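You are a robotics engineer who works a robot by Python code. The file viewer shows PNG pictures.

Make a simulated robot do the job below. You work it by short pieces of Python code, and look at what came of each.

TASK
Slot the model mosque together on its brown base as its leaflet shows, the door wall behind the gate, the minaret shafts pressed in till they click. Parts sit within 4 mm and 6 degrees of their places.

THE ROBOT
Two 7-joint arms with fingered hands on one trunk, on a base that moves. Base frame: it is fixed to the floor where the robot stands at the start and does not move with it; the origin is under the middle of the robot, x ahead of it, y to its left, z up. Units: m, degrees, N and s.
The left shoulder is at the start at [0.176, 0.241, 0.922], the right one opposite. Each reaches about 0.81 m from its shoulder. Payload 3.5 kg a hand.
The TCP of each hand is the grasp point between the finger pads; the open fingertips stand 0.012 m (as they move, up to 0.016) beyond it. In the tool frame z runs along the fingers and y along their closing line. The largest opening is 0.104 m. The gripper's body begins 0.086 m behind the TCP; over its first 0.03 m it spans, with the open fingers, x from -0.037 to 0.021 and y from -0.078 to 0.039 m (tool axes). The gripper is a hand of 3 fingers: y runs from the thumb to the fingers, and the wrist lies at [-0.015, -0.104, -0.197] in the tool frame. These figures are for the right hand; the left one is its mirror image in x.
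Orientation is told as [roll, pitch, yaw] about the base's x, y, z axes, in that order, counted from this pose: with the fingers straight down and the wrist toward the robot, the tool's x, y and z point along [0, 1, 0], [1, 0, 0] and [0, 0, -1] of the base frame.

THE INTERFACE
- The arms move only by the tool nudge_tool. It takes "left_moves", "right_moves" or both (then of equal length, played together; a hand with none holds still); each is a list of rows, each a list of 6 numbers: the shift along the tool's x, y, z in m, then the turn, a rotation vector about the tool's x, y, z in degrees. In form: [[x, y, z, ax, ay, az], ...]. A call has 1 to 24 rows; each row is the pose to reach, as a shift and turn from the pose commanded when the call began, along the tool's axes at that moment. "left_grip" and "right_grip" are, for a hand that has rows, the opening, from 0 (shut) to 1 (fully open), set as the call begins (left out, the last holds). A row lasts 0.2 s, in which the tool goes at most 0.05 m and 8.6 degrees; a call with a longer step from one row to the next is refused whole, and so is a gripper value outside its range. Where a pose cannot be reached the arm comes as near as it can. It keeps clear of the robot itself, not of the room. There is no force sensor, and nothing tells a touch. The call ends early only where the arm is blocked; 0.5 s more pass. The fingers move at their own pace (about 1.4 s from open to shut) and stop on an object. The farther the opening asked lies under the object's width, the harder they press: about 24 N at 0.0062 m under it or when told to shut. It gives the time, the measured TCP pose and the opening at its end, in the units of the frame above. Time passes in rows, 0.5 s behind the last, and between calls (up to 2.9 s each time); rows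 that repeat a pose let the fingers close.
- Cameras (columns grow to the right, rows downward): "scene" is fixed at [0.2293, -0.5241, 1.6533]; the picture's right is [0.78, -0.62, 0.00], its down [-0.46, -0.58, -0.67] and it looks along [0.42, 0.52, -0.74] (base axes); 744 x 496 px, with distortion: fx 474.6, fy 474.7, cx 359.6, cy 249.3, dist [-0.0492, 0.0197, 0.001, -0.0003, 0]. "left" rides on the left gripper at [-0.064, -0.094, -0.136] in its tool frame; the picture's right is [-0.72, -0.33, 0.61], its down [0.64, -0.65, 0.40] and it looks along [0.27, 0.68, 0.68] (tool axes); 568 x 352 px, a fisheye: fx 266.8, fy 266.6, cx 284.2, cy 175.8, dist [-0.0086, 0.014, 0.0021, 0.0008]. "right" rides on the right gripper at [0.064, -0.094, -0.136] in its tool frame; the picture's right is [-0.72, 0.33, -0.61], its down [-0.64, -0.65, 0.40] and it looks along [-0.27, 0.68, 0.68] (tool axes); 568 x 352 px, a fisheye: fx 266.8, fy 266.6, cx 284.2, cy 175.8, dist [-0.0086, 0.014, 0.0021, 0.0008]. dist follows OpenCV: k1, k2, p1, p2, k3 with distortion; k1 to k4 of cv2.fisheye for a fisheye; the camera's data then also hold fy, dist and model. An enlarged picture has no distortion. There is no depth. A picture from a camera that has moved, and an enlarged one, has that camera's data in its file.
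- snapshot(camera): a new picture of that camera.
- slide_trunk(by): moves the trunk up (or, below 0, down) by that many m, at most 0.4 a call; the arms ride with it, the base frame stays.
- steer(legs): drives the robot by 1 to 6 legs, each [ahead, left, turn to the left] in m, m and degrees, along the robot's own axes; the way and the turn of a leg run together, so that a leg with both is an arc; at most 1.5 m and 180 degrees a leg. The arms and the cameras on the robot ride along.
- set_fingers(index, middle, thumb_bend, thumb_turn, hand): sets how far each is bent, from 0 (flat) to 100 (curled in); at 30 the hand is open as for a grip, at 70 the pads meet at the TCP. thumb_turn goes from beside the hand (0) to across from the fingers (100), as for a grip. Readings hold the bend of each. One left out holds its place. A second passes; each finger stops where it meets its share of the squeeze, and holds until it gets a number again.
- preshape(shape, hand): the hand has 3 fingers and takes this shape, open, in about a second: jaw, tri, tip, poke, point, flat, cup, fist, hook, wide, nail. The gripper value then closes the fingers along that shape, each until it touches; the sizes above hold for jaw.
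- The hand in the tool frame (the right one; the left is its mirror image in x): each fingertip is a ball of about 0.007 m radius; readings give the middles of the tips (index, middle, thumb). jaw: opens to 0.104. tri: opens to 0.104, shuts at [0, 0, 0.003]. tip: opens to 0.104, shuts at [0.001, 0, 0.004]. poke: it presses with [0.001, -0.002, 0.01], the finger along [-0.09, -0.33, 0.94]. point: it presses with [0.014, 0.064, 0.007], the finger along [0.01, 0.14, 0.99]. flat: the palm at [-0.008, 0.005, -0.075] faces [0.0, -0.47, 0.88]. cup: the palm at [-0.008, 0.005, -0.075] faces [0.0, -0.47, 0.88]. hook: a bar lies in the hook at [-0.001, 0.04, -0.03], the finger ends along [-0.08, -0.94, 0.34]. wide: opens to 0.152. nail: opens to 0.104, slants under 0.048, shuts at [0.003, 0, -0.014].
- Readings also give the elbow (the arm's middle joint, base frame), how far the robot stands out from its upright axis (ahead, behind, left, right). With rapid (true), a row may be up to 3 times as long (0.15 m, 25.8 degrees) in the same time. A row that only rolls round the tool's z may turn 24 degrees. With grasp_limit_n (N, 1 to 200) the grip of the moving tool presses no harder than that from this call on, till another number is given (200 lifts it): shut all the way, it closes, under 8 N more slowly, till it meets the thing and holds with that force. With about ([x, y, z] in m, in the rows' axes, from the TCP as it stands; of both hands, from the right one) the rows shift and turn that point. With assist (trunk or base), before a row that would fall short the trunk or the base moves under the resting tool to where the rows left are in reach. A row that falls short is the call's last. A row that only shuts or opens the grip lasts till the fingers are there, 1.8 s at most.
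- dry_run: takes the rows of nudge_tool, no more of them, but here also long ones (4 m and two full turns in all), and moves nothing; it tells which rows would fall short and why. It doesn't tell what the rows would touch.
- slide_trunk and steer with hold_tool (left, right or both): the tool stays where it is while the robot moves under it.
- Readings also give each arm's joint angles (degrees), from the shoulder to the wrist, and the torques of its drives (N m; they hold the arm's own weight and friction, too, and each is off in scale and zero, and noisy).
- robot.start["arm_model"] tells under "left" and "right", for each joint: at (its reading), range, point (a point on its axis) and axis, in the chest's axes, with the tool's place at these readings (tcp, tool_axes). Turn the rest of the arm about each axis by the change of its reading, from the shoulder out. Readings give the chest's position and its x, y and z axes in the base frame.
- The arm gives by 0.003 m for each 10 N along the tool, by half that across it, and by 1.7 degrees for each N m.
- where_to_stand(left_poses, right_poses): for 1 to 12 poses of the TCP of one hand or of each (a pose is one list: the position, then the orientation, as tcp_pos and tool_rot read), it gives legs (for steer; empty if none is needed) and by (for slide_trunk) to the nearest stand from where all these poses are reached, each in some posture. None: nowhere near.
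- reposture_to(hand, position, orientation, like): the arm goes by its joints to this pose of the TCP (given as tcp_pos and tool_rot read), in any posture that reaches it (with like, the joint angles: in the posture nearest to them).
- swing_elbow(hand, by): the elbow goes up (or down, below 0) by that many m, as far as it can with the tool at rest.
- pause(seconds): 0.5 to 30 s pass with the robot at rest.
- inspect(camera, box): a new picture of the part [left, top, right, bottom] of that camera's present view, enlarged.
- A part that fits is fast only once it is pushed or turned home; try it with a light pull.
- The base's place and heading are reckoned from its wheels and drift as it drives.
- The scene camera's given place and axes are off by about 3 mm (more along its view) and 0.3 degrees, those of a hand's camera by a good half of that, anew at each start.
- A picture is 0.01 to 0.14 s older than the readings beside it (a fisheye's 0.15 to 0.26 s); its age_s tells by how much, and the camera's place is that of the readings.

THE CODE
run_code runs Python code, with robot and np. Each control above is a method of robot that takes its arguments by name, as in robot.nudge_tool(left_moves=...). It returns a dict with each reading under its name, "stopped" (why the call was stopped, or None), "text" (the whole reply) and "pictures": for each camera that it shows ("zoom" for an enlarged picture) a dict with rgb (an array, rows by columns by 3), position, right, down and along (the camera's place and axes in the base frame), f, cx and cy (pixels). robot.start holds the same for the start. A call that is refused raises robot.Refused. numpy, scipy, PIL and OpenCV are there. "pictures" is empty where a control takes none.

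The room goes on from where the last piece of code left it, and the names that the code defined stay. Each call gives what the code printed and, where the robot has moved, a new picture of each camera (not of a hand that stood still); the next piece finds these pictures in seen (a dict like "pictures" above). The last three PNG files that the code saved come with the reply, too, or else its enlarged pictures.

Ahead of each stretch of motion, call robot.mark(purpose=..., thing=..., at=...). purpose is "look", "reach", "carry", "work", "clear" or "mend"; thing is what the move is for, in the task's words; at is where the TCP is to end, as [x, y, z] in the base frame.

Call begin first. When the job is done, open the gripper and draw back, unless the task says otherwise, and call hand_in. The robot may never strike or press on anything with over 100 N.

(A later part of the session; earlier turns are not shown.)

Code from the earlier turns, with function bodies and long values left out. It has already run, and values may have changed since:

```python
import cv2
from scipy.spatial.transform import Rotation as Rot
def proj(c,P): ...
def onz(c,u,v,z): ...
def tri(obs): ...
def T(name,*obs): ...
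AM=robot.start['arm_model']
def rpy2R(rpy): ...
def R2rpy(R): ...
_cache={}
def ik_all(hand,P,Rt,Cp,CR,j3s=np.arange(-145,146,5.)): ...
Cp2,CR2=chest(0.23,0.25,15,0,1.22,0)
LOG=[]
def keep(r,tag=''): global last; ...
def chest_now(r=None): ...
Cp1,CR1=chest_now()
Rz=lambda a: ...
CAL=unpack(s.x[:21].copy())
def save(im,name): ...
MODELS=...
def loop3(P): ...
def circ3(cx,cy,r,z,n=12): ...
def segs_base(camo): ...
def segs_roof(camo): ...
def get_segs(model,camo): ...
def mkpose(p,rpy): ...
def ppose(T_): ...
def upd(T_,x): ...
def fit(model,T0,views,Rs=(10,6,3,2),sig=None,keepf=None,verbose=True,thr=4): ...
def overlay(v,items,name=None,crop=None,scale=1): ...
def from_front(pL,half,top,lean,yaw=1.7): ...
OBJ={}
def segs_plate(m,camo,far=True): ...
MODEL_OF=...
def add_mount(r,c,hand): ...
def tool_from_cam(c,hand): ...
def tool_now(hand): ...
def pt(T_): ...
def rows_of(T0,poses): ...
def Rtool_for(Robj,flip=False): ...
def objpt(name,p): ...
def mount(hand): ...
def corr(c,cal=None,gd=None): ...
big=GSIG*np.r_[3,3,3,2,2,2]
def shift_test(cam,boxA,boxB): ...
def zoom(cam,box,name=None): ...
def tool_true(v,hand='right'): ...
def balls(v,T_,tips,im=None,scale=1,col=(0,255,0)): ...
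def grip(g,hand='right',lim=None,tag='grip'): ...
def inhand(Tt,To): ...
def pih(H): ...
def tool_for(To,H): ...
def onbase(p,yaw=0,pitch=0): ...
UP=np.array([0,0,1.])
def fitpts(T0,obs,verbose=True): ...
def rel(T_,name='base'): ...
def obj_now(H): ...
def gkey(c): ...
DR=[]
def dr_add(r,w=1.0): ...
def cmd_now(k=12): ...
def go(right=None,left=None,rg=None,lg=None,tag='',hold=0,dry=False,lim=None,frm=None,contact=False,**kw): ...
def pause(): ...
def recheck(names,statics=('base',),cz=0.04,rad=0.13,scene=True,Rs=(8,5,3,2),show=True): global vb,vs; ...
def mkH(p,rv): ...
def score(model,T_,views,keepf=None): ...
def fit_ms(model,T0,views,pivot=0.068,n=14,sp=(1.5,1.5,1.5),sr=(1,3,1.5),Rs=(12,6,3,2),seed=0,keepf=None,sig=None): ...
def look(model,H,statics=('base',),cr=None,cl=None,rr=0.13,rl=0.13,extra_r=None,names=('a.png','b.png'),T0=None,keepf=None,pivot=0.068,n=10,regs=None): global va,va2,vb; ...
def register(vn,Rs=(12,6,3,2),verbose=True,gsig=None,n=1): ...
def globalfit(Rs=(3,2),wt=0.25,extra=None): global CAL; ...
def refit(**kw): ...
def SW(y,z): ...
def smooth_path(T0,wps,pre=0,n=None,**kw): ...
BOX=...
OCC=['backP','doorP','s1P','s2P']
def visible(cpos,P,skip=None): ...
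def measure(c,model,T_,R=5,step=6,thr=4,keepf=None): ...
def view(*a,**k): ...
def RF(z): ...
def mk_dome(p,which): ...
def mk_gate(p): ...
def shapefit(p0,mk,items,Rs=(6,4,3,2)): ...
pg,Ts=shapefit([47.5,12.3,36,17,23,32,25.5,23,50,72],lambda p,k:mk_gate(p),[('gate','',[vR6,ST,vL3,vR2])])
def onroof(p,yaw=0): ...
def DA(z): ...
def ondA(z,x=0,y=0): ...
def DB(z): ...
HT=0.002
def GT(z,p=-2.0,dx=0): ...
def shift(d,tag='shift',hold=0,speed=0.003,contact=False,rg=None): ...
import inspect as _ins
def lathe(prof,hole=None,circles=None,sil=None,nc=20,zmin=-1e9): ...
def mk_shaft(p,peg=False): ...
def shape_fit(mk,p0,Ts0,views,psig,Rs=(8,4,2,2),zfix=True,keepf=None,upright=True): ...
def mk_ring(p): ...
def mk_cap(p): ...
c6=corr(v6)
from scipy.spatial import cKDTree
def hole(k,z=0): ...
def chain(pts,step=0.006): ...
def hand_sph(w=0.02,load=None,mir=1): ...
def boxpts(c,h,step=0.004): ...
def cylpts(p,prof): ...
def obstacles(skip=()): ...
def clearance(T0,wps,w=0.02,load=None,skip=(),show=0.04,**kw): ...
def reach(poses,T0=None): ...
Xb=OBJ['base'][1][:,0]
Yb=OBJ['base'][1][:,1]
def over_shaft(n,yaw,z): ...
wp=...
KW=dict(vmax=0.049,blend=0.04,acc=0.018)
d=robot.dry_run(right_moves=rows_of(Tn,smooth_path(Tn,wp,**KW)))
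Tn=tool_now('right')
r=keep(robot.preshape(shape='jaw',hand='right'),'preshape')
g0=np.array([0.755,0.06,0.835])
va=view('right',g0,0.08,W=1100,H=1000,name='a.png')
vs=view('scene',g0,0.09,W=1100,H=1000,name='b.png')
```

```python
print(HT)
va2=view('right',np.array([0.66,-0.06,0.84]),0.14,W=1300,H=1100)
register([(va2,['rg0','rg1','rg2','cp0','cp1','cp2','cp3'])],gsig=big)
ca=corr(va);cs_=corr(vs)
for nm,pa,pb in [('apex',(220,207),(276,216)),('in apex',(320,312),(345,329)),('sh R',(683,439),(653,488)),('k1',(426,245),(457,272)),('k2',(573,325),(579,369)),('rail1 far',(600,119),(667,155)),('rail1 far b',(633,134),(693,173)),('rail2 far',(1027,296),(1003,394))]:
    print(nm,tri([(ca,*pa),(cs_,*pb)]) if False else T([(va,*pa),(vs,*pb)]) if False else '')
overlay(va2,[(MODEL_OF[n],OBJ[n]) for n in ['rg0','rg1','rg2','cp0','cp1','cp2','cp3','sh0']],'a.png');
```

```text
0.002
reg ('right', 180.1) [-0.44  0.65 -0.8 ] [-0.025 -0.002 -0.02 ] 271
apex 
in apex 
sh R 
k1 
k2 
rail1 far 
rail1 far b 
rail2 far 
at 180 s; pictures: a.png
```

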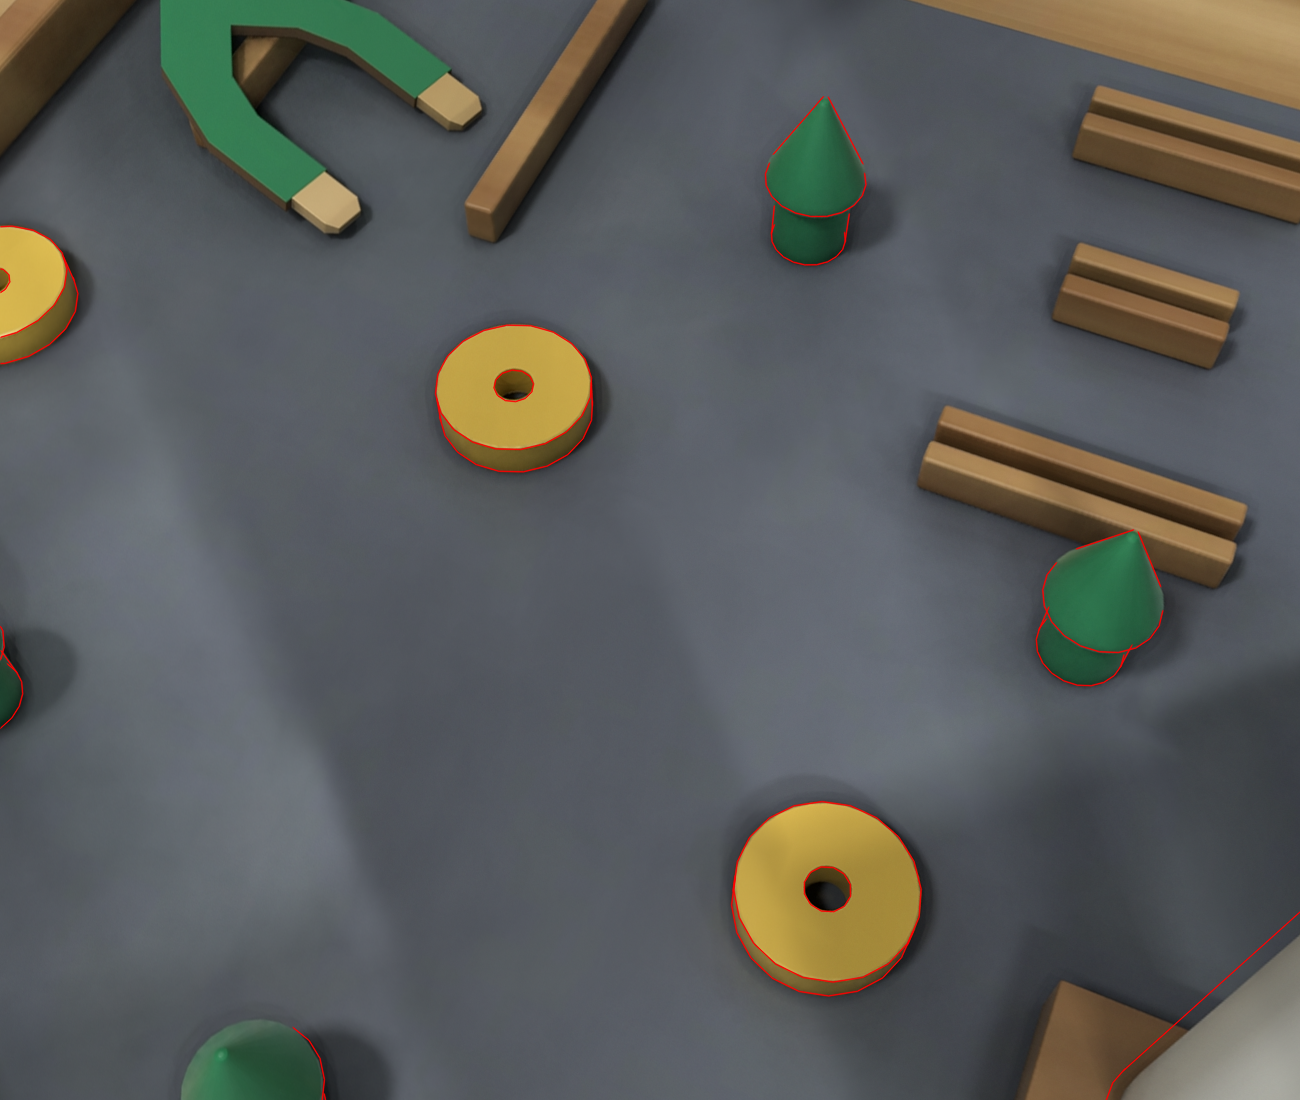

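```python
ca=corr(va)
for nm,pa,pb in [('apex',(220,207),(276,216)),('in apex',(320,312),(345,329)),('sh R',(683,439),(653,488)),('k1',(426,245),(457,272)),('k2',(573,325),(579,369)),('rail1 far',(600,119),(667,155)),('rail1 far b',(633,134),(693,173)),('rail2 far',(1027,296),(1003,394))]:
    T(nm,(ca,*pa),(cs_,*pb))
# gate frame: x = normal (pointing DOWN, so that the seen face is -x), y = width, z = apex
ez=np.array([0,np.cos(.17),np.sin(.17)]);ex=np.array([0,np.sin(.17),-np.cos(.17)]);Rg=np.c_[ex,np.cross(ez,ex),ez];print(Rg)
T0=(np.array([0.76,0.06,0.833]),Rg)
obs=[(va,(-2,0,73.5),220,207),(va,(-2,0,48.7),320,312),(va,(-2,-31.9,0),683,439),(va,(-2,31.9,0),354,623),(va,(-2,17,0),431,577),(va,(-2,-17,0),613,477),(va,(-2,22.95,50.6),187,362),(vs,(-2,0,73.5),276,216),(vs,(-2,-31.9,0),653,488)]
Tg=fitpts(T0,obs);Tg=fit('gate',Tg,[va,vs],Rs=(5,3,2))
print(Tg[1]);OBJ['gateF']=Tg;MODEL_OF['gateF']='gate'
for p in [(0,32,0),(0,-32,0),(0,31.9,22),(0,-31.9,22),(0,28.6,35),(0,-28.6,35),(0,0,73.5),(2,24,-11),(2,-24,-11)]: print(p,np.round((Tg[0]+Tg[1]@np.array(p)/1000)*1000,1))
print('rail1 near',onz(c6,636,223,0.8383),onz(c6,653,235,0.8383),'far',onz(c6,897,58,0.8383),onz(c6,914,68,0.8383))
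print('rail2 near',onz(c6,834,384,0.8383),onz(c6,852,396,0.8383),'far',onz(c6,1098,206,0.8383),onz(c6,1116,217,0.8383))
print('rim bottom',onz(ca,0,380,0.8283),onz(ca,480,8,0.8283))
overlay(va,[('gate',Tg)],'a.png');
```

```text
apex [0.7624 0.1299 0.852 ] [0.12, 0.12]
in apex [0.7556 0.1045 0.8485] [0.2, 0.2]
sh R [0.7772 0.053  0.8353] [0.07, 0.07]
k1 [0.7794 0.1034 0.8467] [0.31, 0.31]
k2 [0.7834 0.0778 0.8406] [0.08, 0.08]
rail1 far [0.8308 0.1074 0.8387] [0.03, 0.03]
rail1 far b [0.8311 0.1011 0.8384] [0.24, 0.24]
rail2 far [0.8312 0.0263 0.8405] [0.07, 0.07]
[[ 0.     -1.      0.    ]
 [ 0.1692  0.      0.9856]
 [-0.9856  0.      0.1692]]
pts [747.17  60.25 834.06] [14.7  77.04 92.82] [-0.9  0.1 -2.1 -1.4  1.5 -0.5 -2.5 -0.4  2.8  0.1 -1.9  2.1 -0.1 -0.4  0.3  0.9  3.3 -0. ]
gate [747.2   60.54 833.93] [12.35 77.04 90.34] [(371, 346, 0.33), (176, 161, 0.23)]
[[-0.0013 -0.978   0.2084]
 [ 0.2243  0.2028  0.9532]
 [-0.9745  0.048   0.2191]]
(0, 32, 0) [715.9  67.  835.5]
(0, -32, 0) [778.5  54.  832.4]
(0, 31.9, 22) [720.6  88.  840.3]
(0, -31.9, 22) [783.   75.  837.2]
(0, 28.6, 35) [726.5  99.7 843. ]
(0, -28.6, 35) [782.5  88.1 840.2]
(0, 0, 73.5) [762.5 130.6 850. ]
(2, 24, -11) [721.4  55.4 830.7]
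(2, -24, -11) [768.4  45.6 828.4]
rail1 near [0.732  0.1054 0.8383] [0.7326 0.0989 0.8383] far [0.8303 0.1076 0.8383] [0.8312 0.1014 0.8383]
rail2 near [0.7336 0.0251 0.8383] [0.7344 0.0188 0.8383] far [0.8327 0.0274 0.8383] [0.8335 0.0211 0.8383]
rim bottom [0.7311 0.1497 0.8283] [0.8566 0.1527 0.8283]
at 180 s; pictures: a.png
```

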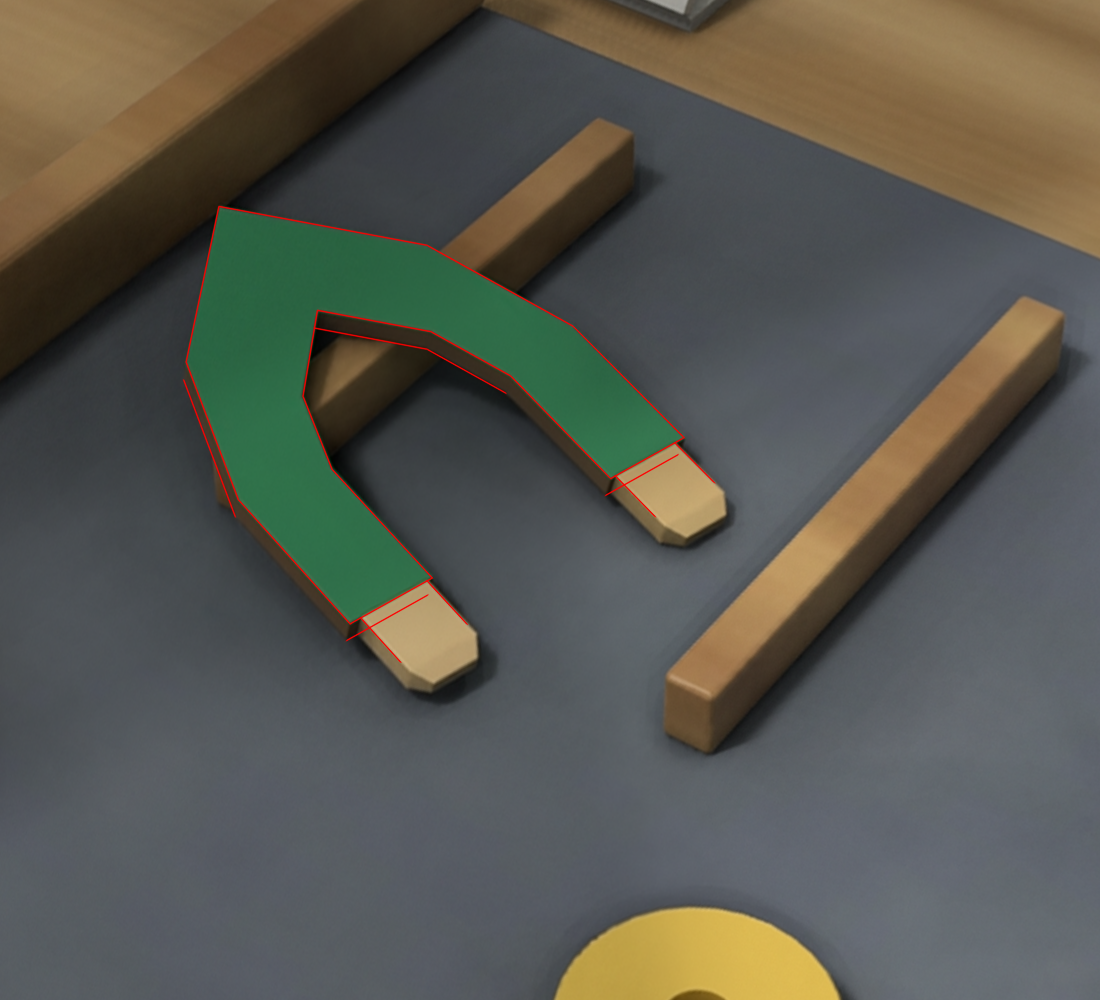

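```python
Cp,CR=chest_now()
def grasp_in_gate(al,sg,zg=0.021):
    a=np.radians(al);zt=np.array([np.sin(a),0,-np.cos(a)]);yt=np.array([0,sg,0.]);Rt=np.c_[np.cross(yt,zt),yt,zt]
    return np.array([0,0,zg])-zt*0.005,Rt
def comp(A,B): return A[0]+A[1]@B[0],A[1]@B[1]
Tpl=onbase([-0.082,0,0])
print({h:np.array(AM[h]['range']).tolist() for h in('left','right')})
for hand in('left','right'):
  for sg in(-1,1):
    for al in(35,45,55,65):
        G=grasp_in_gate(al,sg);o=[]
        for Tq in(Tg,Tpl):
            P,R_=comp(Tq,G);s=ik_all(hand,P,R_,Cp,CR);s=[x for x in s if x[0][5]<0] or s
            b=max(s,key=lambda x:x[1]) if s else None
            o.append((len(s),round(b[1]),np.round(b[0]).astype(int).tolist(),np.round(b[2],2).tolist()) if s else None)
        print(hand,sg,al,o)
```

```text
{'left': [[-66.0, 170.0], [-23.0, 147.0], [-147.0, 147.0], [2.0, 144.0], [-164.0, 164.0], [-115.0, 115.0], [-172.0, 172.0]], 'right': [[-66.0, 170.0], [-23.0, 147.0], [-147.0, 147.0], [2.0, 144.0], [-164.0, 164.0], [-115.0, 115.0], [-172.0, 172.0]]}
left -1 35 [None, (26, 16, [95, 24, -130, 128, 1, -51, 49], [0.44, 0.66, 1.19])]
left -1 45 [None, (26, 15, [88, 23, -130, 129, -10, -63, 46], [0.44, 0.66, 1.16])]
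left -1 55 [None, (26, 16, [81, 23, -130, 128, -21, -72, 40], [0.43, 0.66, 1.12])]
left -1 65 [None, (27, 19, [69, 26, -125, 125, -34, -74, 30], [0.4, 0.66, 1.07])]
left 1 35 [None, (4, 5, [92, -18, -125, 94, 75, -106, -138], [0.49, 0.45, 1.18])]
left 1 45 [None, (3, 4, [7, -18, -55, 94, -70, -111, 141], [0.24, 0.39, 0.94])]
left 1 55 [None, (3, 6, [2, -17, -55, 91, -78, -103, 150], [0.22, 0.38, 0.94])]
left 1 65 [None, (5, 9, [5, -14, -60, 87, -80, -104, 162], [0.22, 0.4, 0.93])]
right -1 35 [(31, 21, [91, 23, -125, 85, 53, -94, 87], [0.62, 0.01, 1.17]), (3, 3, [85, -18, -120, 91, 65, -112, -146], [0.55, 0.21, 1.15])]
right -1 45 [(32, 25, [91, 31, -120, 93, 49, -90, 91], [0.61, -0.03, 1.18]), (3, 4, [10, -18, -60, 91, -65, -111, 141], [0.32, 0.15, 0.94])]
right -1 55 [(32, 30, [89, 39, -115, 99, 44, -85, 94], [0.6, -0.07, 1.17]), (4, 6, [11, -14, -65, 88, -68, -109, 152], [0.32, 0.13, 0.93])]
right -1 65 [(33, 36, [86, 47, -110, 105, 40, -79, 96], [0.58, -0.11, 1.17]), (6, 9, [7, -14, -65, 84, -77, -103, 162], [0.31, 0.13, 0.93])]
right 1 35 [None, (26, 20, [92, 22, -125, 124, 6, -46, 41], [0.62, 0.02, 1.18])]
right 1 45 [None, (26, 19, [85, 22, -125, 125, -7, -56, 38], [0.61, 0.01, 1.15])]
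right 1 55 [None, (26, 19, [78, 22, -125, 125, -20, -64, 34], [0.6, 0.01, 1.11])]
right 1 65 [None, (26, 22, [71, 22, -125, 122, -33, -69, 30], [0.58, 0.0, 1.08])]
at 180 s; pictures: none, as the robot has not moved
```

```python
print('reach range',_cache['left'][1][[0,-1]])
print('chest samples',Cp,CR[:,0],Cp1,CR1[:,0],Cp2,CR2[:,0])
print([ (t,r_['chest position'],r_['chest axes'][0],r_['robot x, y, heading']) for t,r_ in [(x[0],x[1]) if isinstance(x,tuple) else ('',x) for x in LOG[:6]]])
Tl=tool_now('left')
for al in(35,45,55):
    G=grasp_in_gate(al,-1);Pk=comp(Tg,G);Pl=comp(Tpl,G)
    S_=Cp+CR@np.array(AM['left']['point'][1])
    wk=Pk[0]+Pk[1]@np.array([0.015,-0.104,-0.197]);wl=Pl[0]+Pl[1]@np.array([0.015,-0.104,-0.197])
    print(al,'S',S_,'wrist pick',wk,np.linalg.norm(wk-S_),'place',wl,np.linalg.norm(wl-S_),R2rpy(Pk[1]),R2rpy(Pl[1]))
    print(robot.dry_run(left_moves=rows_of(Tl,[(Tl[0]+UP*0.1,Tl[1]),Pk]))['text'])
    w=robot.where_to_stand(left_poses=[[float(x) for x in np.r_[p[0],R2rpy(p[1])]] for p in(Pk,Pl)]);print(w['text'])
```

```text
reach range [0.5829 0.2092]
chest samples [0.2365 0.2546 1.2203] [ 0.9593  0.2572 -0.1163] [ 0.0413 -0.0001  1.2223] [ 0.9934  0.     -0.115 ] [0.23 0.25 1.22] [0.9659 0.2588 0.    ]
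[('trunk', [0.0413, -0.0001, 1.2223], [0.9934, 0.0, -0.115], [-0.002, -0.0027, 0.3]), ('flip', [0.0409, 0.0001, 1.2187], [0.9931, 0.0, -0.1169], [-0.002, -0.0027, 0.3]), ('steer', [0.2361, 0.256, 1.22], [0.9593, 0.2571, -0.1171], [0.1941, 0.2433, 15.1]), ('reach back', [0.2371, 0.2563, 1.2169], [0.959, 0.2572, -0.1189], [0.1943, 0.2437, 15.1]), ('grip', [0.237, 0.2562, 1.2169], [0.959, 0.2572, -0.1188], [0.1943, 0.2437, 15.1]), ('carry back', [0.2352, 0.2552, 1.2213], [0.9593, 0.2573, -0.1164], [0.1943, 0.2437, 15.1])]
35 S [0.1934 0.492  1.218 ] wrist pick [0.6863 0.2443 0.9826] 0.5997367473499468 place [0.4355 0.4274 1.0392] 0.3078392689670986 [-42.3295   2.7506 -11.7141] [ 35.      -0.     -71.9547]
left hand would fall short: row 2 (row 2: joint 2 at its end (1 is at the shoulder); short by 0.025 m and 2.0 degrees; the last pose is in reach with the trunk moved by -0.15 m; with assist the robot looks for a place from which the rows are in reach)
left fingertips at the last pose, as now bent (base frame): [[0.753, 0.077, 0.842], [0.754, 0.091, 0.832], [0.75, 0.085, 0.84]]
legs: [[0.075, -0.225, 0.0]]
by: 0.0
45 S [0.1934 0.492  1.218 ] wrist pick [0.682  0.2182 1.006 ] 0.5988642015112429 place [0.4083 0.4185 1.0186] 0.30223133916129363 [-32.3295   2.7506 -11.7141] [ 45.       0.     -71.9547]
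left hand would fall short: row 2 (row 2: joint 2 at its end (1 is at the shoulder); short by 0.031 m and 3.0 degrees; the last pose is in reach with the trunk moved by -0.15 m; with assist the robot looks for a place from which the rows are in reach)
left fingertips at the last pose, as now bent (base frame): [[0.753, 0.076, 0.841], [0.754, 0.092, 0.834], [0.75, 0.085, 0.84]]
legs: [[0.075, -0.225, 0.0]]
by: 0.0
55 S [0.1934 0.492  1.218 ] wrist pick [0.6768 0.1886 1.0245] 0.6026310326653996 place [0.3848 0.4108 0.9933] 0.306159622193678 [-22.3295   2.7506 -11.7141] [ 55.       0.     -71.9547]
left hand would fall short: row 2 (row 2: joint 2 at its end (1 is at the shoulder); short by 0.04 m and 3.0 degrees; the last pose is in reach with the trunk moved by -0.15 m; with assist the robot looks for a place from which the rows are in reach)
left fingertips at the last pose, as now bent (base frame): [[0.753, 0.076, 0.84], [0.754, 0.092, 0.836], [0.75, 0.084, 0.841]]
legs: [[0.075, -0.15, 0.0]]
by: 0.0
at 180 s; pictures: scene
```

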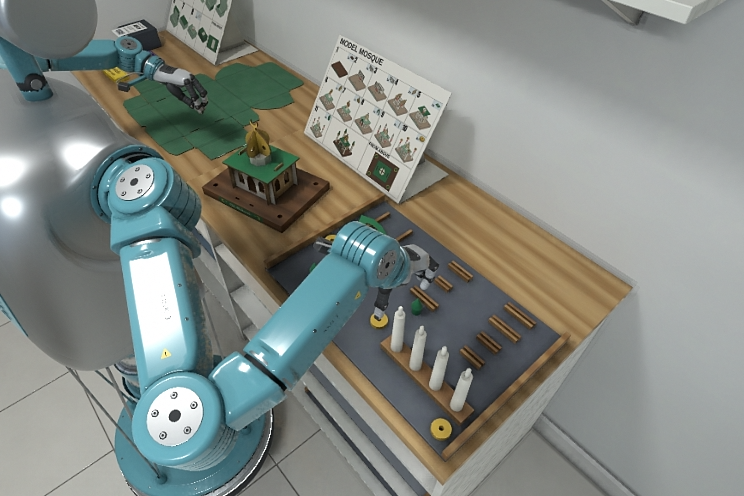

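```python
print(robot.start['chest position'],robot.start['chest axes'],robot.start['trunk travel left (down, up)'],robot.start['stands out'])
print(last['stands out'])
def best_ik(hand,T_,Cp_,CR_):
    s=[x for x in ik_all(hand,T_[0],T_[1],Cp_,CR_) if x[0][5]<0 and x[0][2]<-60]
    if not s: return None
    b=max(s,key=lambda x:x[1]);return (len(s),round(b[1]),np.round(b[0]).astype(int).tolist(),np.round(b[2],2).tolist())
o=np.array([0.1943,0.2437,0])
for dth in(-8,-12,-15,-20):
    Rr=Rz(dth);Cq=o+Rr@(Cp-o);CQ=Rr@CR
    for al in(35,45,55):
        G=grasp_in_gate(al,-1);Pk=comp(Tg,G);Pl=comp(Tpl,G)
        print(dth,al,best_ik('left',Pk,Cq,CQ),best_ik('left',(Pk[0]+UP*0.05,Pk[1]),Cq,CQ) is not None,best_ik('left',Pl,Cq,CQ),best_ik('left',(Pl[0]+UP*0.04,Pl[1]),Cq,CQ) is not None)
    print('   right:',[(k,(best_ik('right',(hole(k,z),rpy2R([0,0,y])),Cq,CQ) or (0,0))[:2]) for k,y in(('A',38),('A',55),('D',50),('B',45),('C',60)) for z in(0.09,0.19)])
```

```text
[0.1585, -0.0002, 0.9315] [[0.8984, 0.0, -0.4392], [0.0, 1.0, 0.0], [0.4392, 0.0, 0.8984]] [-0.025, 0.729] [0.564, 0.24, 0.517, 0.498]
[0.534, 0.24, 0.572, 0.567]
-8 35 (15, 8, [68, -15, -90, 35, 85, -21, 37], [0.49, 0.42, 1.08]) True (17, 10, [96, 30, -135, 134, -4, -58, 55], [0.48, 0.66, 1.19]) True
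-8 45 (14, 6, [70, -17, -90, 36, 66, -29, 51], [0.49, 0.4, 1.09]) True (17, 9, [89, 29, -135, 135, -13, -70, 51], [0.48, 0.65, 1.16]) True
-8 55 (5, 0, [71, -23, -90, 32, 58, -37, 53], [0.49, 0.38, 1.1]) True (17, 11, [81, 27, -135, 133, -24, -80, 44], [0.47, 0.64, 1.13]) True
   right: [('A', (11, 5)), ('A', (12, 5)), ('A', (13, 7)), ('A', (13, 8)), ('D', (13, 17)), ('D', (13, 16)), ('B', (17, 45)), ('B', (17, 46)), ('C', (17, 22)), ('C', (17, 19))]
-12 35 (16, 17, [68, -6, -90, 47, 70, -21, 55], [0.51, 0.44, 1.07]) True (17, 7, [94, 36, -135, 137, -5, -61, 54], [0.49, 0.66, 1.19]) True
-12 45 (17, 14, [70, -9, -90, 47, 57, -31, 63], [0.51, 0.43, 1.09]) True (17, 7, [91, 29, -140, 137, -15, -75, 56], [0.51, 0.63, 1.17]) True
-12 55 (16, 9, [72, -14, -90, 44, 51, -40, 64], [0.51, 0.4, 1.1]) True (17, 9, [79, 32, -135, 135, -26, -83, 44], [0.49, 0.64, 1.12]) True
   right: [('A', (0, 0)), ('A', (0, 0)), ('A', (3, 0)), ('A', (7, 1)), ('D', (12, 13)), ('D', (12, 12)), ('B', (17, 39)), ('B', (17, 39)), ('C', (17, 26)), ('C', (17, 23))]
-15 35 (16, 23, [68, 0, -90, 54, 61, -22, 65], [0.52, 0.45, 1.07]) True (17, 5, [97, 36, -140, 139, -8, -64, 59], [0.51, 0.65, 1.2]) False
-15 45 (17, 20, [70, -3, -90, 54, 52, -32, 70], [0.53, 0.44, 1.08]) True (17, 5, [89, 33, -140, 139, -17, -77, 55], [0.52, 0.63, 1.16]) False
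-15 55 (17, 15, [72, -8, -90, 52, 47, -42, 69], [0.53, 0.41, 1.09]) True (17, 7, [77, 35, -135, 137, -28, -85, 43], [0.5, 0.64, 1.11]) True
   right: [('A', (0, 0)), ('A', (0, 0)), ('A', (0, 0)), ('A', (0, 0)), ('D', (11, 9)), ('D', (11, 9)), ('B', (17, 34)), ('B', (17, 35)), ('C', (17, 29)), ('C', (17, 26))]
-20 35 (16, 31, [68, 8, -90, 63, 49, -23, 80], [0.54, 0.47, 1.07]) True (17, 2, [98, 39, -145, 142, -12, -68, 63], [0.54, 0.63, 1.2]) False
-20 45 (17, 28, [70, 5, -90, 63, 45, -34, 80], [0.55, 0.45, 1.08]) True (17, 2, [86, 39, -140, 142, -20, -81, 53], [0.53, 0.63, 1.15]) False
-20 55 (17, 24, [72, 1, -90, 61, 43, -45, 77], [0.55, 0.43, 1.09]) True (17, 5, [78, 36, -140, 139, -30, -91, 48], [0.53, 0.62, 1.12]) False
   right: [('A', (0, 0)), ('A', (0, 0)), ('A', (0, 0)), ('A', (0, 0)), ('D', (7, 4)), ('D', (7, 4)), ('B', (17, 26)), ('B', (17, 27)), ('C', (17, 34)), ('C', (17, 31))]
at 180 s; pictures: none, as the robot has not moved
```

```python
rows=[]
for x in LOG:
    r_=x[1] if isinstance(x,tuple) else x
    if 'right_fingertips' in r_: rows.append((r_['right_shape'],r_['right_width'],r_['right_fingertips'][0],r_['right_fingertips'][2]))
seenw=set()
for s_,w_,a_,b_ in sorted(rows,key=lambda t:(t[0],t[1])):
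    if (s_,round(w_*200)) not in seenw: seenw.add((s_,round(w_*200)));print(s_,w_,a_,b_)
print(CAL)
AL=42;G=grasp_in_gate(AL,-1,0.020);Pk=comp(Tg,G)
robot.mark(purpose='mend',thing='gate',at=[float(x) for x in Pk[0]])
r=keep(robot.steer(legs=[[0,0,-8.5]],hold_tool='right'),'turn');print(r['text'])
```

```text
jaw 0.0 [0.0048, 0.0061, 0.0043] [-0.0008, -0.0076, 0.0019]
jaw 0.0161 [0.0057, 0.0163, 0.0039] [-0.0001, -0.0159, 0.0034]
jaw 0.0176 [0.0056, 0.0158, 0.0042] [0.0004, -0.0166, 0.003]
jaw 0.0429 [0.0053, 0.029, 0.004] [-0.0002, -0.031, 0.0032]
jaw 0.065 [0.0056, 0.0388, 0.0037] [-0.0003, -0.0413, 0.0025]
jaw 0.068 [0.0056, 0.0404, 0.0036] [0.0005, -0.0419, 0.0034]
jaw 0.0997 [0.0059, 0.0584, 0.0027] [0.0002, -0.0582, 0.0017]
jaw 0.1037 [0.005, 0.0581, 0.0034] [0.0006, -0.0586, 0.0024]
tip 0.0003 [0.0013, 0.0047, 0.0034] [0.0002, -0.0071, 0.0021]
tip 0.0067 [0.0007, 0.0111, 0.0043] [0.0001, -0.0117, 0.0025]
tip 0.011 [0.0007, 0.0099, 0.0034] [0.0002, -0.0113, 0.0018]
tip 0.0189 [0.0014, 0.011, 0.0024] [0.0018, -0.015, 0.0017]
tip 0.0923 [0.0001, 0.0571, 0.0019] [-0.0009, -0.0582, 0.0025]
{'scene': array([-0.0002,  0.0026,  0.0007,  0.0045,  0.0033,  0.0043]), 'left': array([ 0.0022, -0.0001, -0.    , -0.0007, -0.0005, -0.0007]), 'right': array([ 0.0003, -0.0009, -0.0017,  0.0002,  0.002 , -0.0017]), 'F0': array([0.0027, 0.0013, 0.0023])}
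clock: 181.9
left_tcp_pos: [0.6648, 0.5747, 0.9628]
left_tool_rot: [0.0, -27.1, -61.7]
left_width: 0.0001
left_shape: jaw
left_bend: [71.0, 72.0, 72.0, 100.0]
left_fingertips: [[-0.0057, 0.0036, 0.0041], [0.0111, 0.0005, 0.0022], [0.0016, -0.002, 0.0008]]
left_joint angles: [72.9, 68.8, -82.8, 87.1, 150.7, -46.9, -87.0]
left_joint torques: [10.16, 4.32, 6.1, 0.93, 0.65, -0.03, 0.02]
left_elbow: [0.324, 0.7743, 1.1687]
right_tcp_pos: [0.5897, -0.1903, 1.0056]
right_tool_rot: [-0.1, 0.1, 5.3]
right_width: 0.1037
right_shape: jaw
right_bend: [30.0, 30.0, 30.0, 97.0]
right_fingertips: [[0.0067, 0.0591, 0.0026], [-0.011, 0.0591, 0.0035], [-0.0004, -0.0596, 0.0019]]
right_joint angles: [119.7, 116.5, -108.6, 128.1, 73.9, -62.2, 15.7]
right_joint torques: [1.39, -4.07, 5.54, 0.99, 0.03, 0.53, 0.11]
right_elbow: [0.216, -0.2793, 1.168]
trunk travel left (down, up): [-0.316, 0.438]
robot x, y, heading: [0.1947, 0.2477, 6.5]
stands out: [0.534, 0.24, 0.572, 0.583]
chest position: [0.2369, 0.2494, 1.2213]
chest axes: [[0.9872, 0.1101, -0.1153], [-0.1108, 0.9938, 0.0], [0.1146, 0.0128, 0.9933]]
at 182 s; pictures: scene, right, left
```

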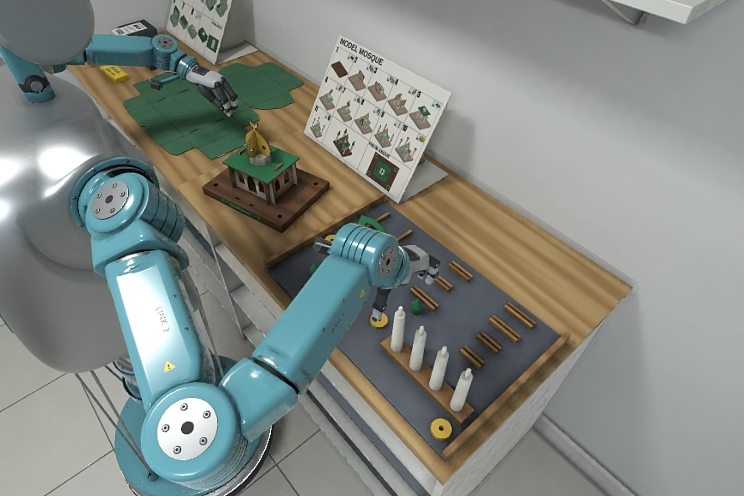

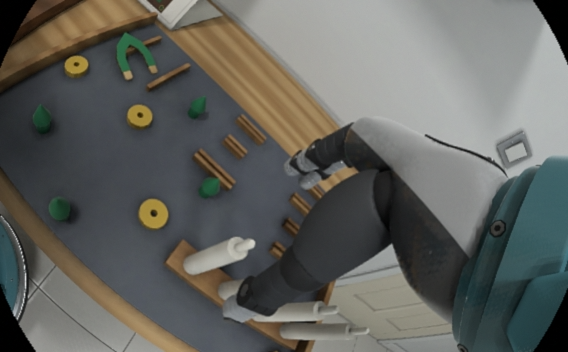

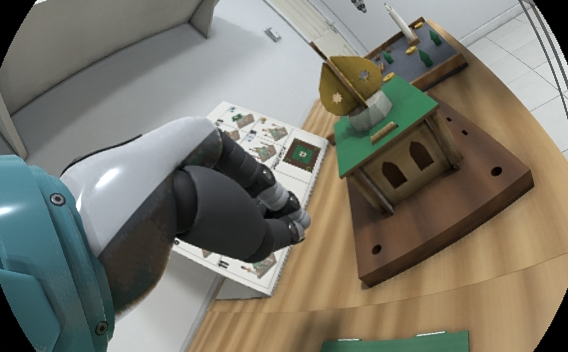

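```python
r=pause()
huge=np.r_[[0.008]*3,[np.radians(0.6)]*3]
va2=view('right',np.array([0.66,-0.03,0.84]),0.17,W=1400,H=1200)
register([(va2,['rg0','rg1','rg2','cp0','cp1','cp2','cp3','gateF','sh0'])],gsig=huge,Rs=(24,12,6,3,2))
vb=view('left',onbase([0,0,0.04])[0],0.14,W=1100,H=1100)
register([(vb,['base','roofP','domeAP','domeBP'])],gsig=huge,Rs=(24,12,6,3,2),n=4)
overlay(va2,[(MODEL_OF[n],OBJ[n]) for n in ['rg0','rg1','rg2','cp0','cp1','cp2','cp3','sh0','gateF']],'a.png');
overlay(vb,[(MODEL_OF[n],OBJ[n]) for n in ['base','roofP','domeAP','domeBP']],'b.png');
print(va2['position'],vb['position'])
```

```text
reg ('right', 182.4) [ 0.18  1.55 -0.83] [-0.103 -0.163  0.154] 493
reg ('left', 182.4) [-0.8   1.04  2.08] [-0.041  0.051  0.089] 864
[ 0.4906 -0.1366  1.1404] [0.5387 0.6727 1.0398]
at 182 s; pictures: scene, a.png, b.png
```

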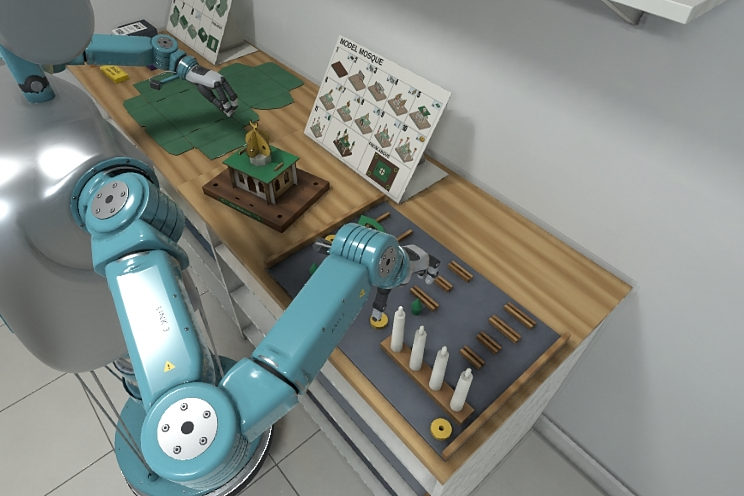

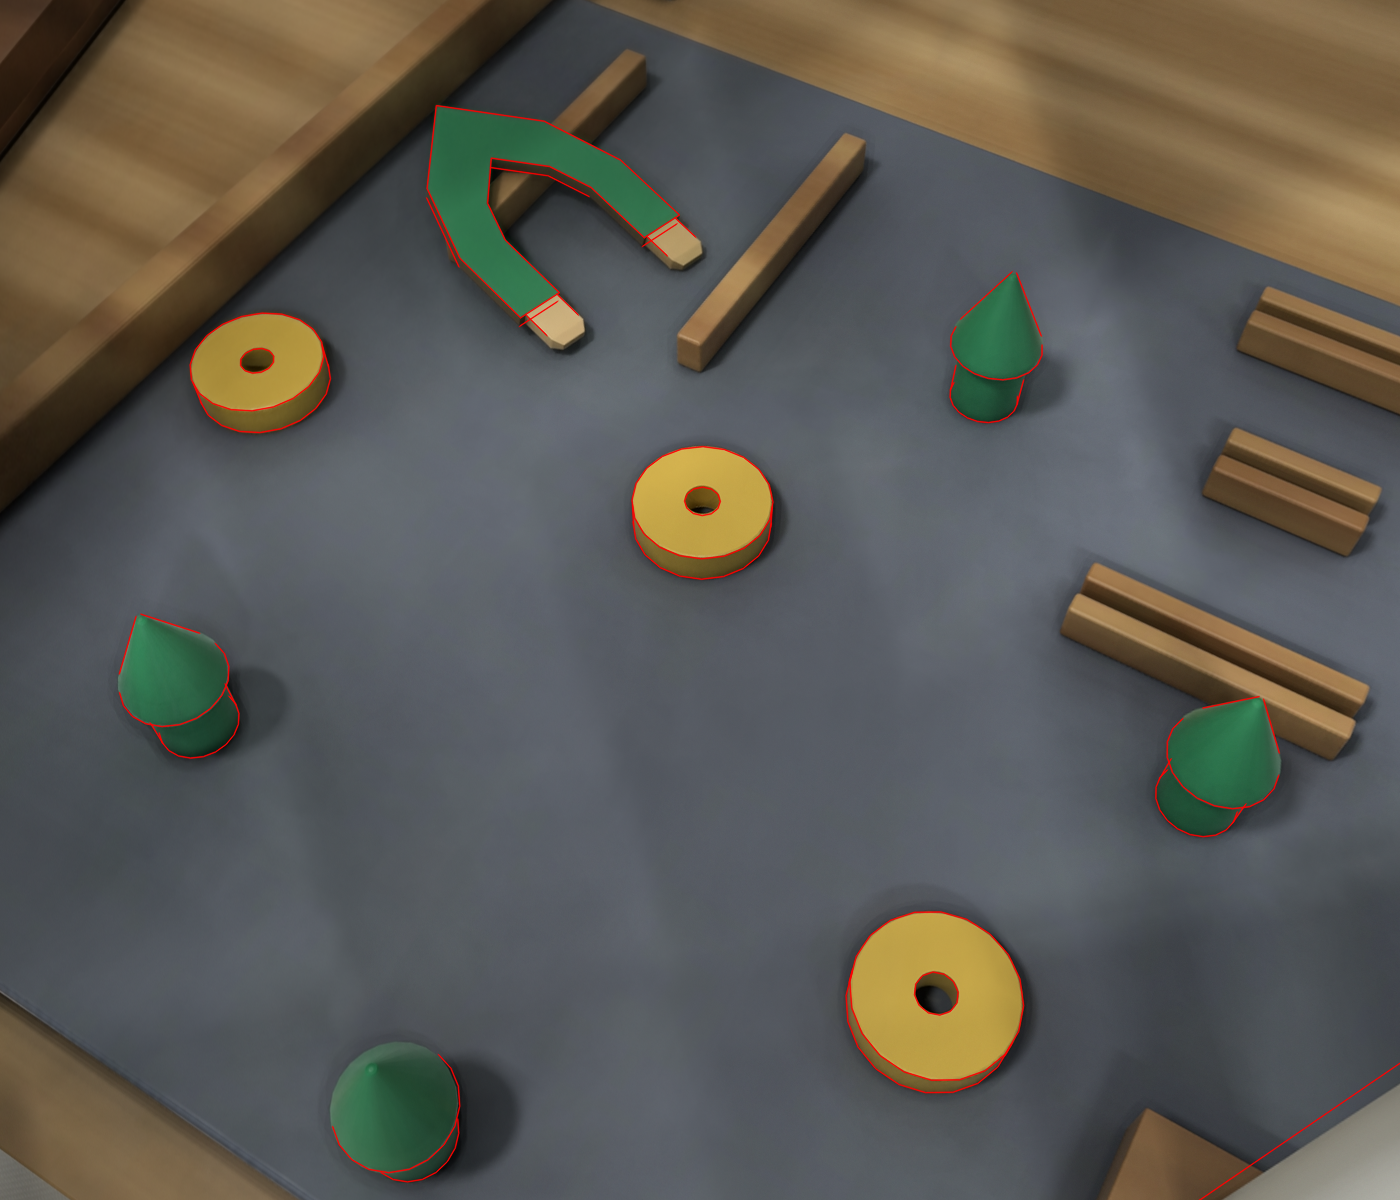

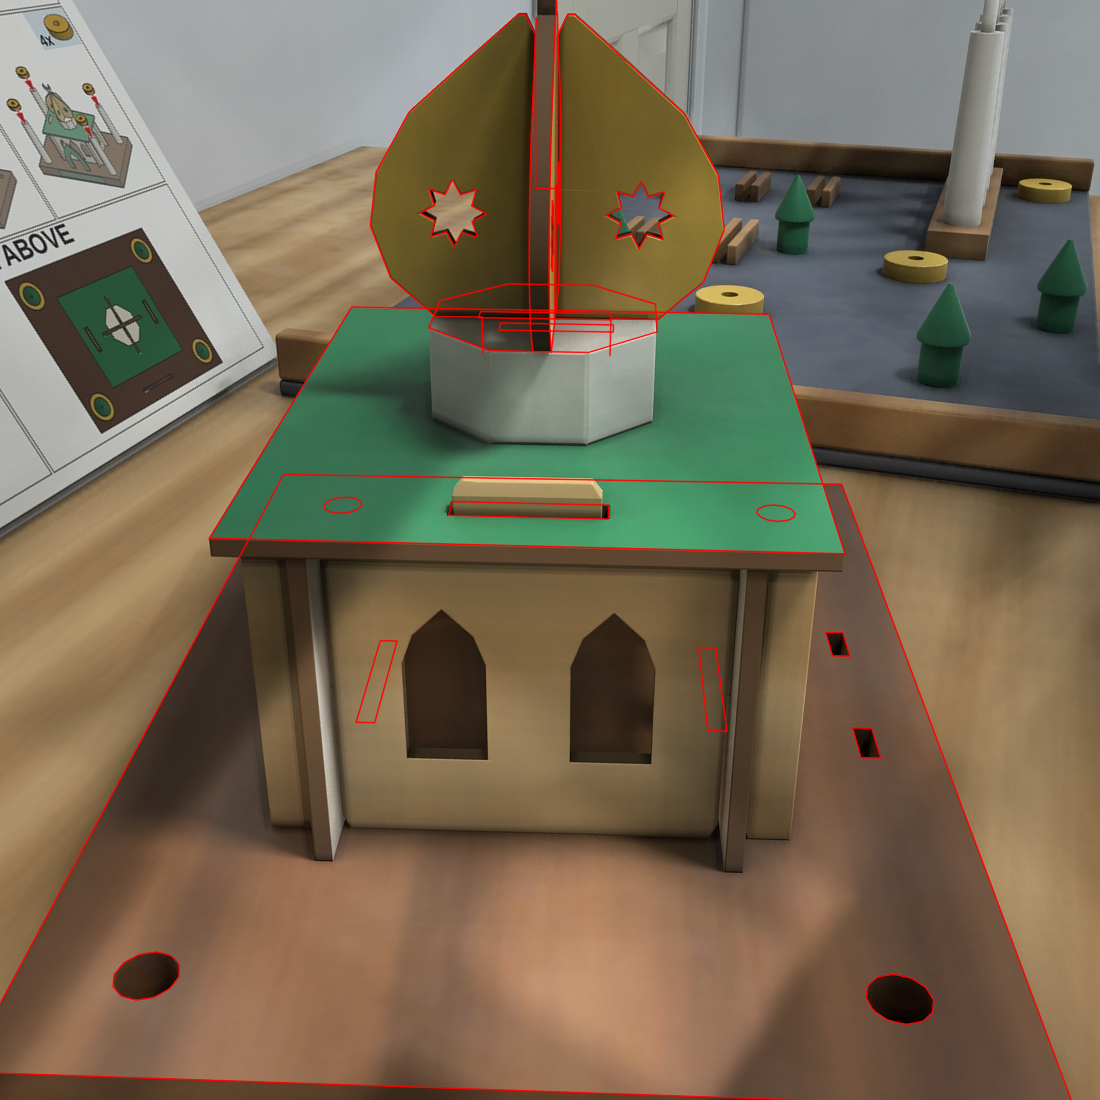

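```python
Rd=Rz(-0.11);o=np.array([0.19,0.24,0])
for n in OBJ: OBJ[n]=(Rd@(OBJ[n][0]-o)+o+[0,-0.0004,0],Rd@OBJ[n][1])
CAL['F0']=CAL['F0']+[0,-0.0004,np.radians(-0.11)];DR.clear()
Tg=OBJ['gateF'];Xb=OBJ['base'][1][:,0];Yb=OBJ['base'][1][:,1];Tpl=onbase([-0.082,0,0])
def obstacles2(skip=(),hand='right'):
    O=obstacles(skip);Bc,BR=OBJ['base']
    if 'gateP' not in OBJ: O.pop('gate')
    if hand=='left':
        O.pop('lefthand');Pl,Rl=np.array(last['right_tcp_pos']),rpy2R(last['right_tool_rot']);S=hand_sph(0.1);u=Rot.random(60,random_state=0).apply([0,0,1])
        O['righthand']=cKDTree(Pl+(S[:,None,:3]+S[:,None,3:]*u).reshape(-1,3)@Rl.T)
    O['base']=cKDTree(Bc+boxpts(np.array([0,0,-.011]),np.array([.1,.132,.011]),0.005)@BR.T)
    O['rim']=cKDTree(np.concatenate([boxpts(np.array([0.68,0.154,.84]),np.array([.18,.008,.013])),boxpts(np.array([0.69,-0.400,.84]),np.array([.18,.008,.013]))]))
    return O
def clearance(T0,wps,w=0.02,load=None,skip=(),show=0.04,hand='right',arm=False,extra=None,**kw):
    path=smooth_path(T0,wps,n=70,**kw);mir=1 if hand=='right' else -1;S=hand_sph(w,load,mir);O=obstacles2(skip,hand);res={}
    if extra is not None: S=np.concatenate([S,extra])
    Cp_,CR_=chest_now()
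    for i,(P,R) in enumerate(path):
        Q=P+S[:,:3]@R.T;rr=S[:,3];lab=[np.round(s[:3]*1000).astype(int).tolist() for s in S]
        if arm and (i%5==4):
            s=[x for x in ik_all(hand,P,R,Cp_,CR_,j3s=np.array([-120.,-100,-80,-60])) if x[0][5]<0];wr=P+R@np.array([-0.015*mir,-0.104,-0.197])
            for x in s:
                t=np.linspace(0,1,15)[:,None];Q=np.concatenate([Q,wr+(x[2]-wr)*t]);rr=np.r_[rr,0.048+0.014*t[:,0]];lab+=['arm j3=%d'%x[0][2]]*15
        for k,t in O.items():
            d=t.query(Q)[0]-rr;j=d.argmin()
            if k not in res or d[j]<res[k][0]: res[k]=(d[j],i,lab[j])
    print('clear:',{k:(round(d*1000),i,l) for k,(d,i,l) in res.items() if d<show},'rows',len(smooth_path(T0,wps,**kw)))
def grasp_in_gate(al,sg,zg=0.021):
    a=np.radians(al);zt=np.array([np.sin(a),0,-np.cos(a)]);yt=np.array([0,sg,0.]);Rt=np.c_[np.cross(yt,zt),yt,zt]
    return np.array([0,0,zg])-Rt@np.array([-0.0005,-0.001,0.0033]),Rt
AL=42;G=grasp_in_gate(AL,-1,0.020);Pk=comp(Tg,G);Tl=tool_now('left')
hov=(Pk[0]-Pk[1][:,2]*0.012+UP*0.022,Pk[1])
wp=[(np.array([0.66,0.50,1.075]),rpy2R([-5,-18,-50])),(np.array([0.70,0.30,1.09]),rpy2R([-20,-5,-28])),(Pk[0]-Pk[1][:,2]*0.06+UP*0.06,Pk[1]),hov]
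clearance(Tl,wp,w=0.08,hand='left',arm=True,show=0.06,**KW)
clearance(hov,[Pk],w=0.08,hand='left',arm=True,show=0.06)
print(robot.dry_run(left_moves=rows_of(Tl,smooth_path(Tl,wp,**KW)+[Pk]))['text'])
```

```text
clear: {'dome': (10, 59, 'arm j3=-60'), 'rg0': (40, 69, [0, -47, 2]), 'rim': (41, 69, [0, -60, -18])} rows 16
clear: {'house': (43, 69, 'arm j3=-60'), 'dome': (15, 4, 'arm j3=-80'), 'rg0': (17, 69, [0, -60, -18]), 'rim': (24, 69, [0, -59, -43])} rows 3
every row is in reach
left fingertips at the last pose, as now bent (base frame): [[0.754, 0.073, 0.843], [0.754, 0.089, 0.834], [0.75, 0.082, 0.841]]
at 182 s; pictures: scene
```

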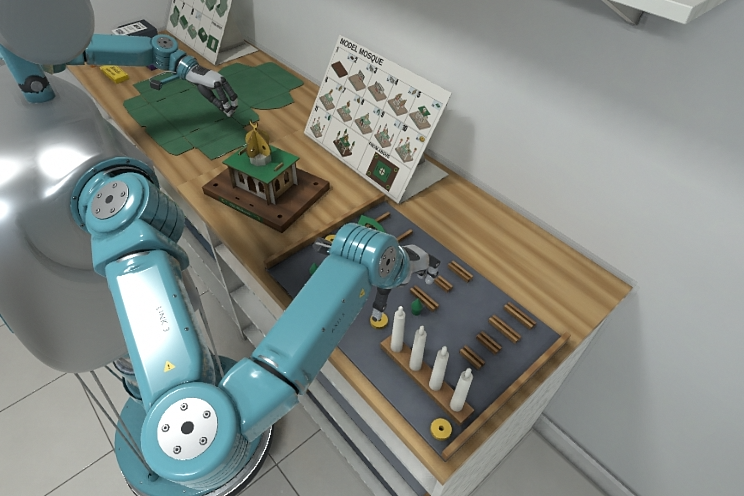

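```python
Cp,CR=chest_now();Od=obstacles2(hand='left')
for al in(42,48,54):
    Pq=comp(Tg,grasp_in_gate(al,-1,0.020));wr=Pq[0]+Pq[1]@np.array([0.015,-0.104,-0.197])
    s=[x for x in ik_all('left',*Pq,Cp,CR,j3s=np.arange(-145,-30,15.)) if x[0][5]<0]
    t=np.linspace(0,1,40)[:,None]
    print(al,[(int(x[0][2]),round(x[1]),round(Od['dome'].query(wr+(x[2]-wr)*t)[0].min()*1000),round(Od['house'].query(wr+(x[2]-wr)*t)[0].min()*1000)) for x in s])
    print('   place',best_ik('left',comp(Tpl,grasp_in_gate(al,-1,0.020)),Cp,CR))
Tr=tool_now('right');wr=Tr[0]+Tr[1]@np.array([-0.015,-0.104,-0.197]);el=np.array(last['right_elbow'])
vv=view('scene',(wr+el)/2,0.24,W=1200,H=1000);im=vv['rgb'].copy();c=corr(vv)
for t in np.linspace(0,1,7):
    P=wr+(el-wr)*t;q=proj(c,P)[0];rp=c['f']*0.05/((P-c['position'])@c['along']);cv2.circle(im,tuple(np.round(q).astype(int).tolist()),int(rp),(255,0,0),1)
save(im,'a.png')
```

```text
42 [(-130, 2, 87, 110), (-115, 4, 82, 107), (-100, 6, 81, 103), (-85, 6, 83, 100), (-70, 5, 84, 97), (-55, 3, 87, 94)]
   place (17, 10, [91, 29, -135, 134, -11, -67, 52], [0.48, 0.65, 1.17])
48 [(-115, 2, 97, 123), (-100, 3, 94, 119), (-85, 4, 95, 115), (-70, 3, 99, 112), (-55, 0, 103, 109)]
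   place (17, 10, [86, 28, -135, 134, -17, -74, 49], [0.48, 0.64, 1.15])
54 [(-85, 0, 111, 130)]
   place (17, 11, [82, 27, -135, 133, -23, -79, 46], [0.48, 0.64, 1.13])
at 182 s; pictures: a.png
```

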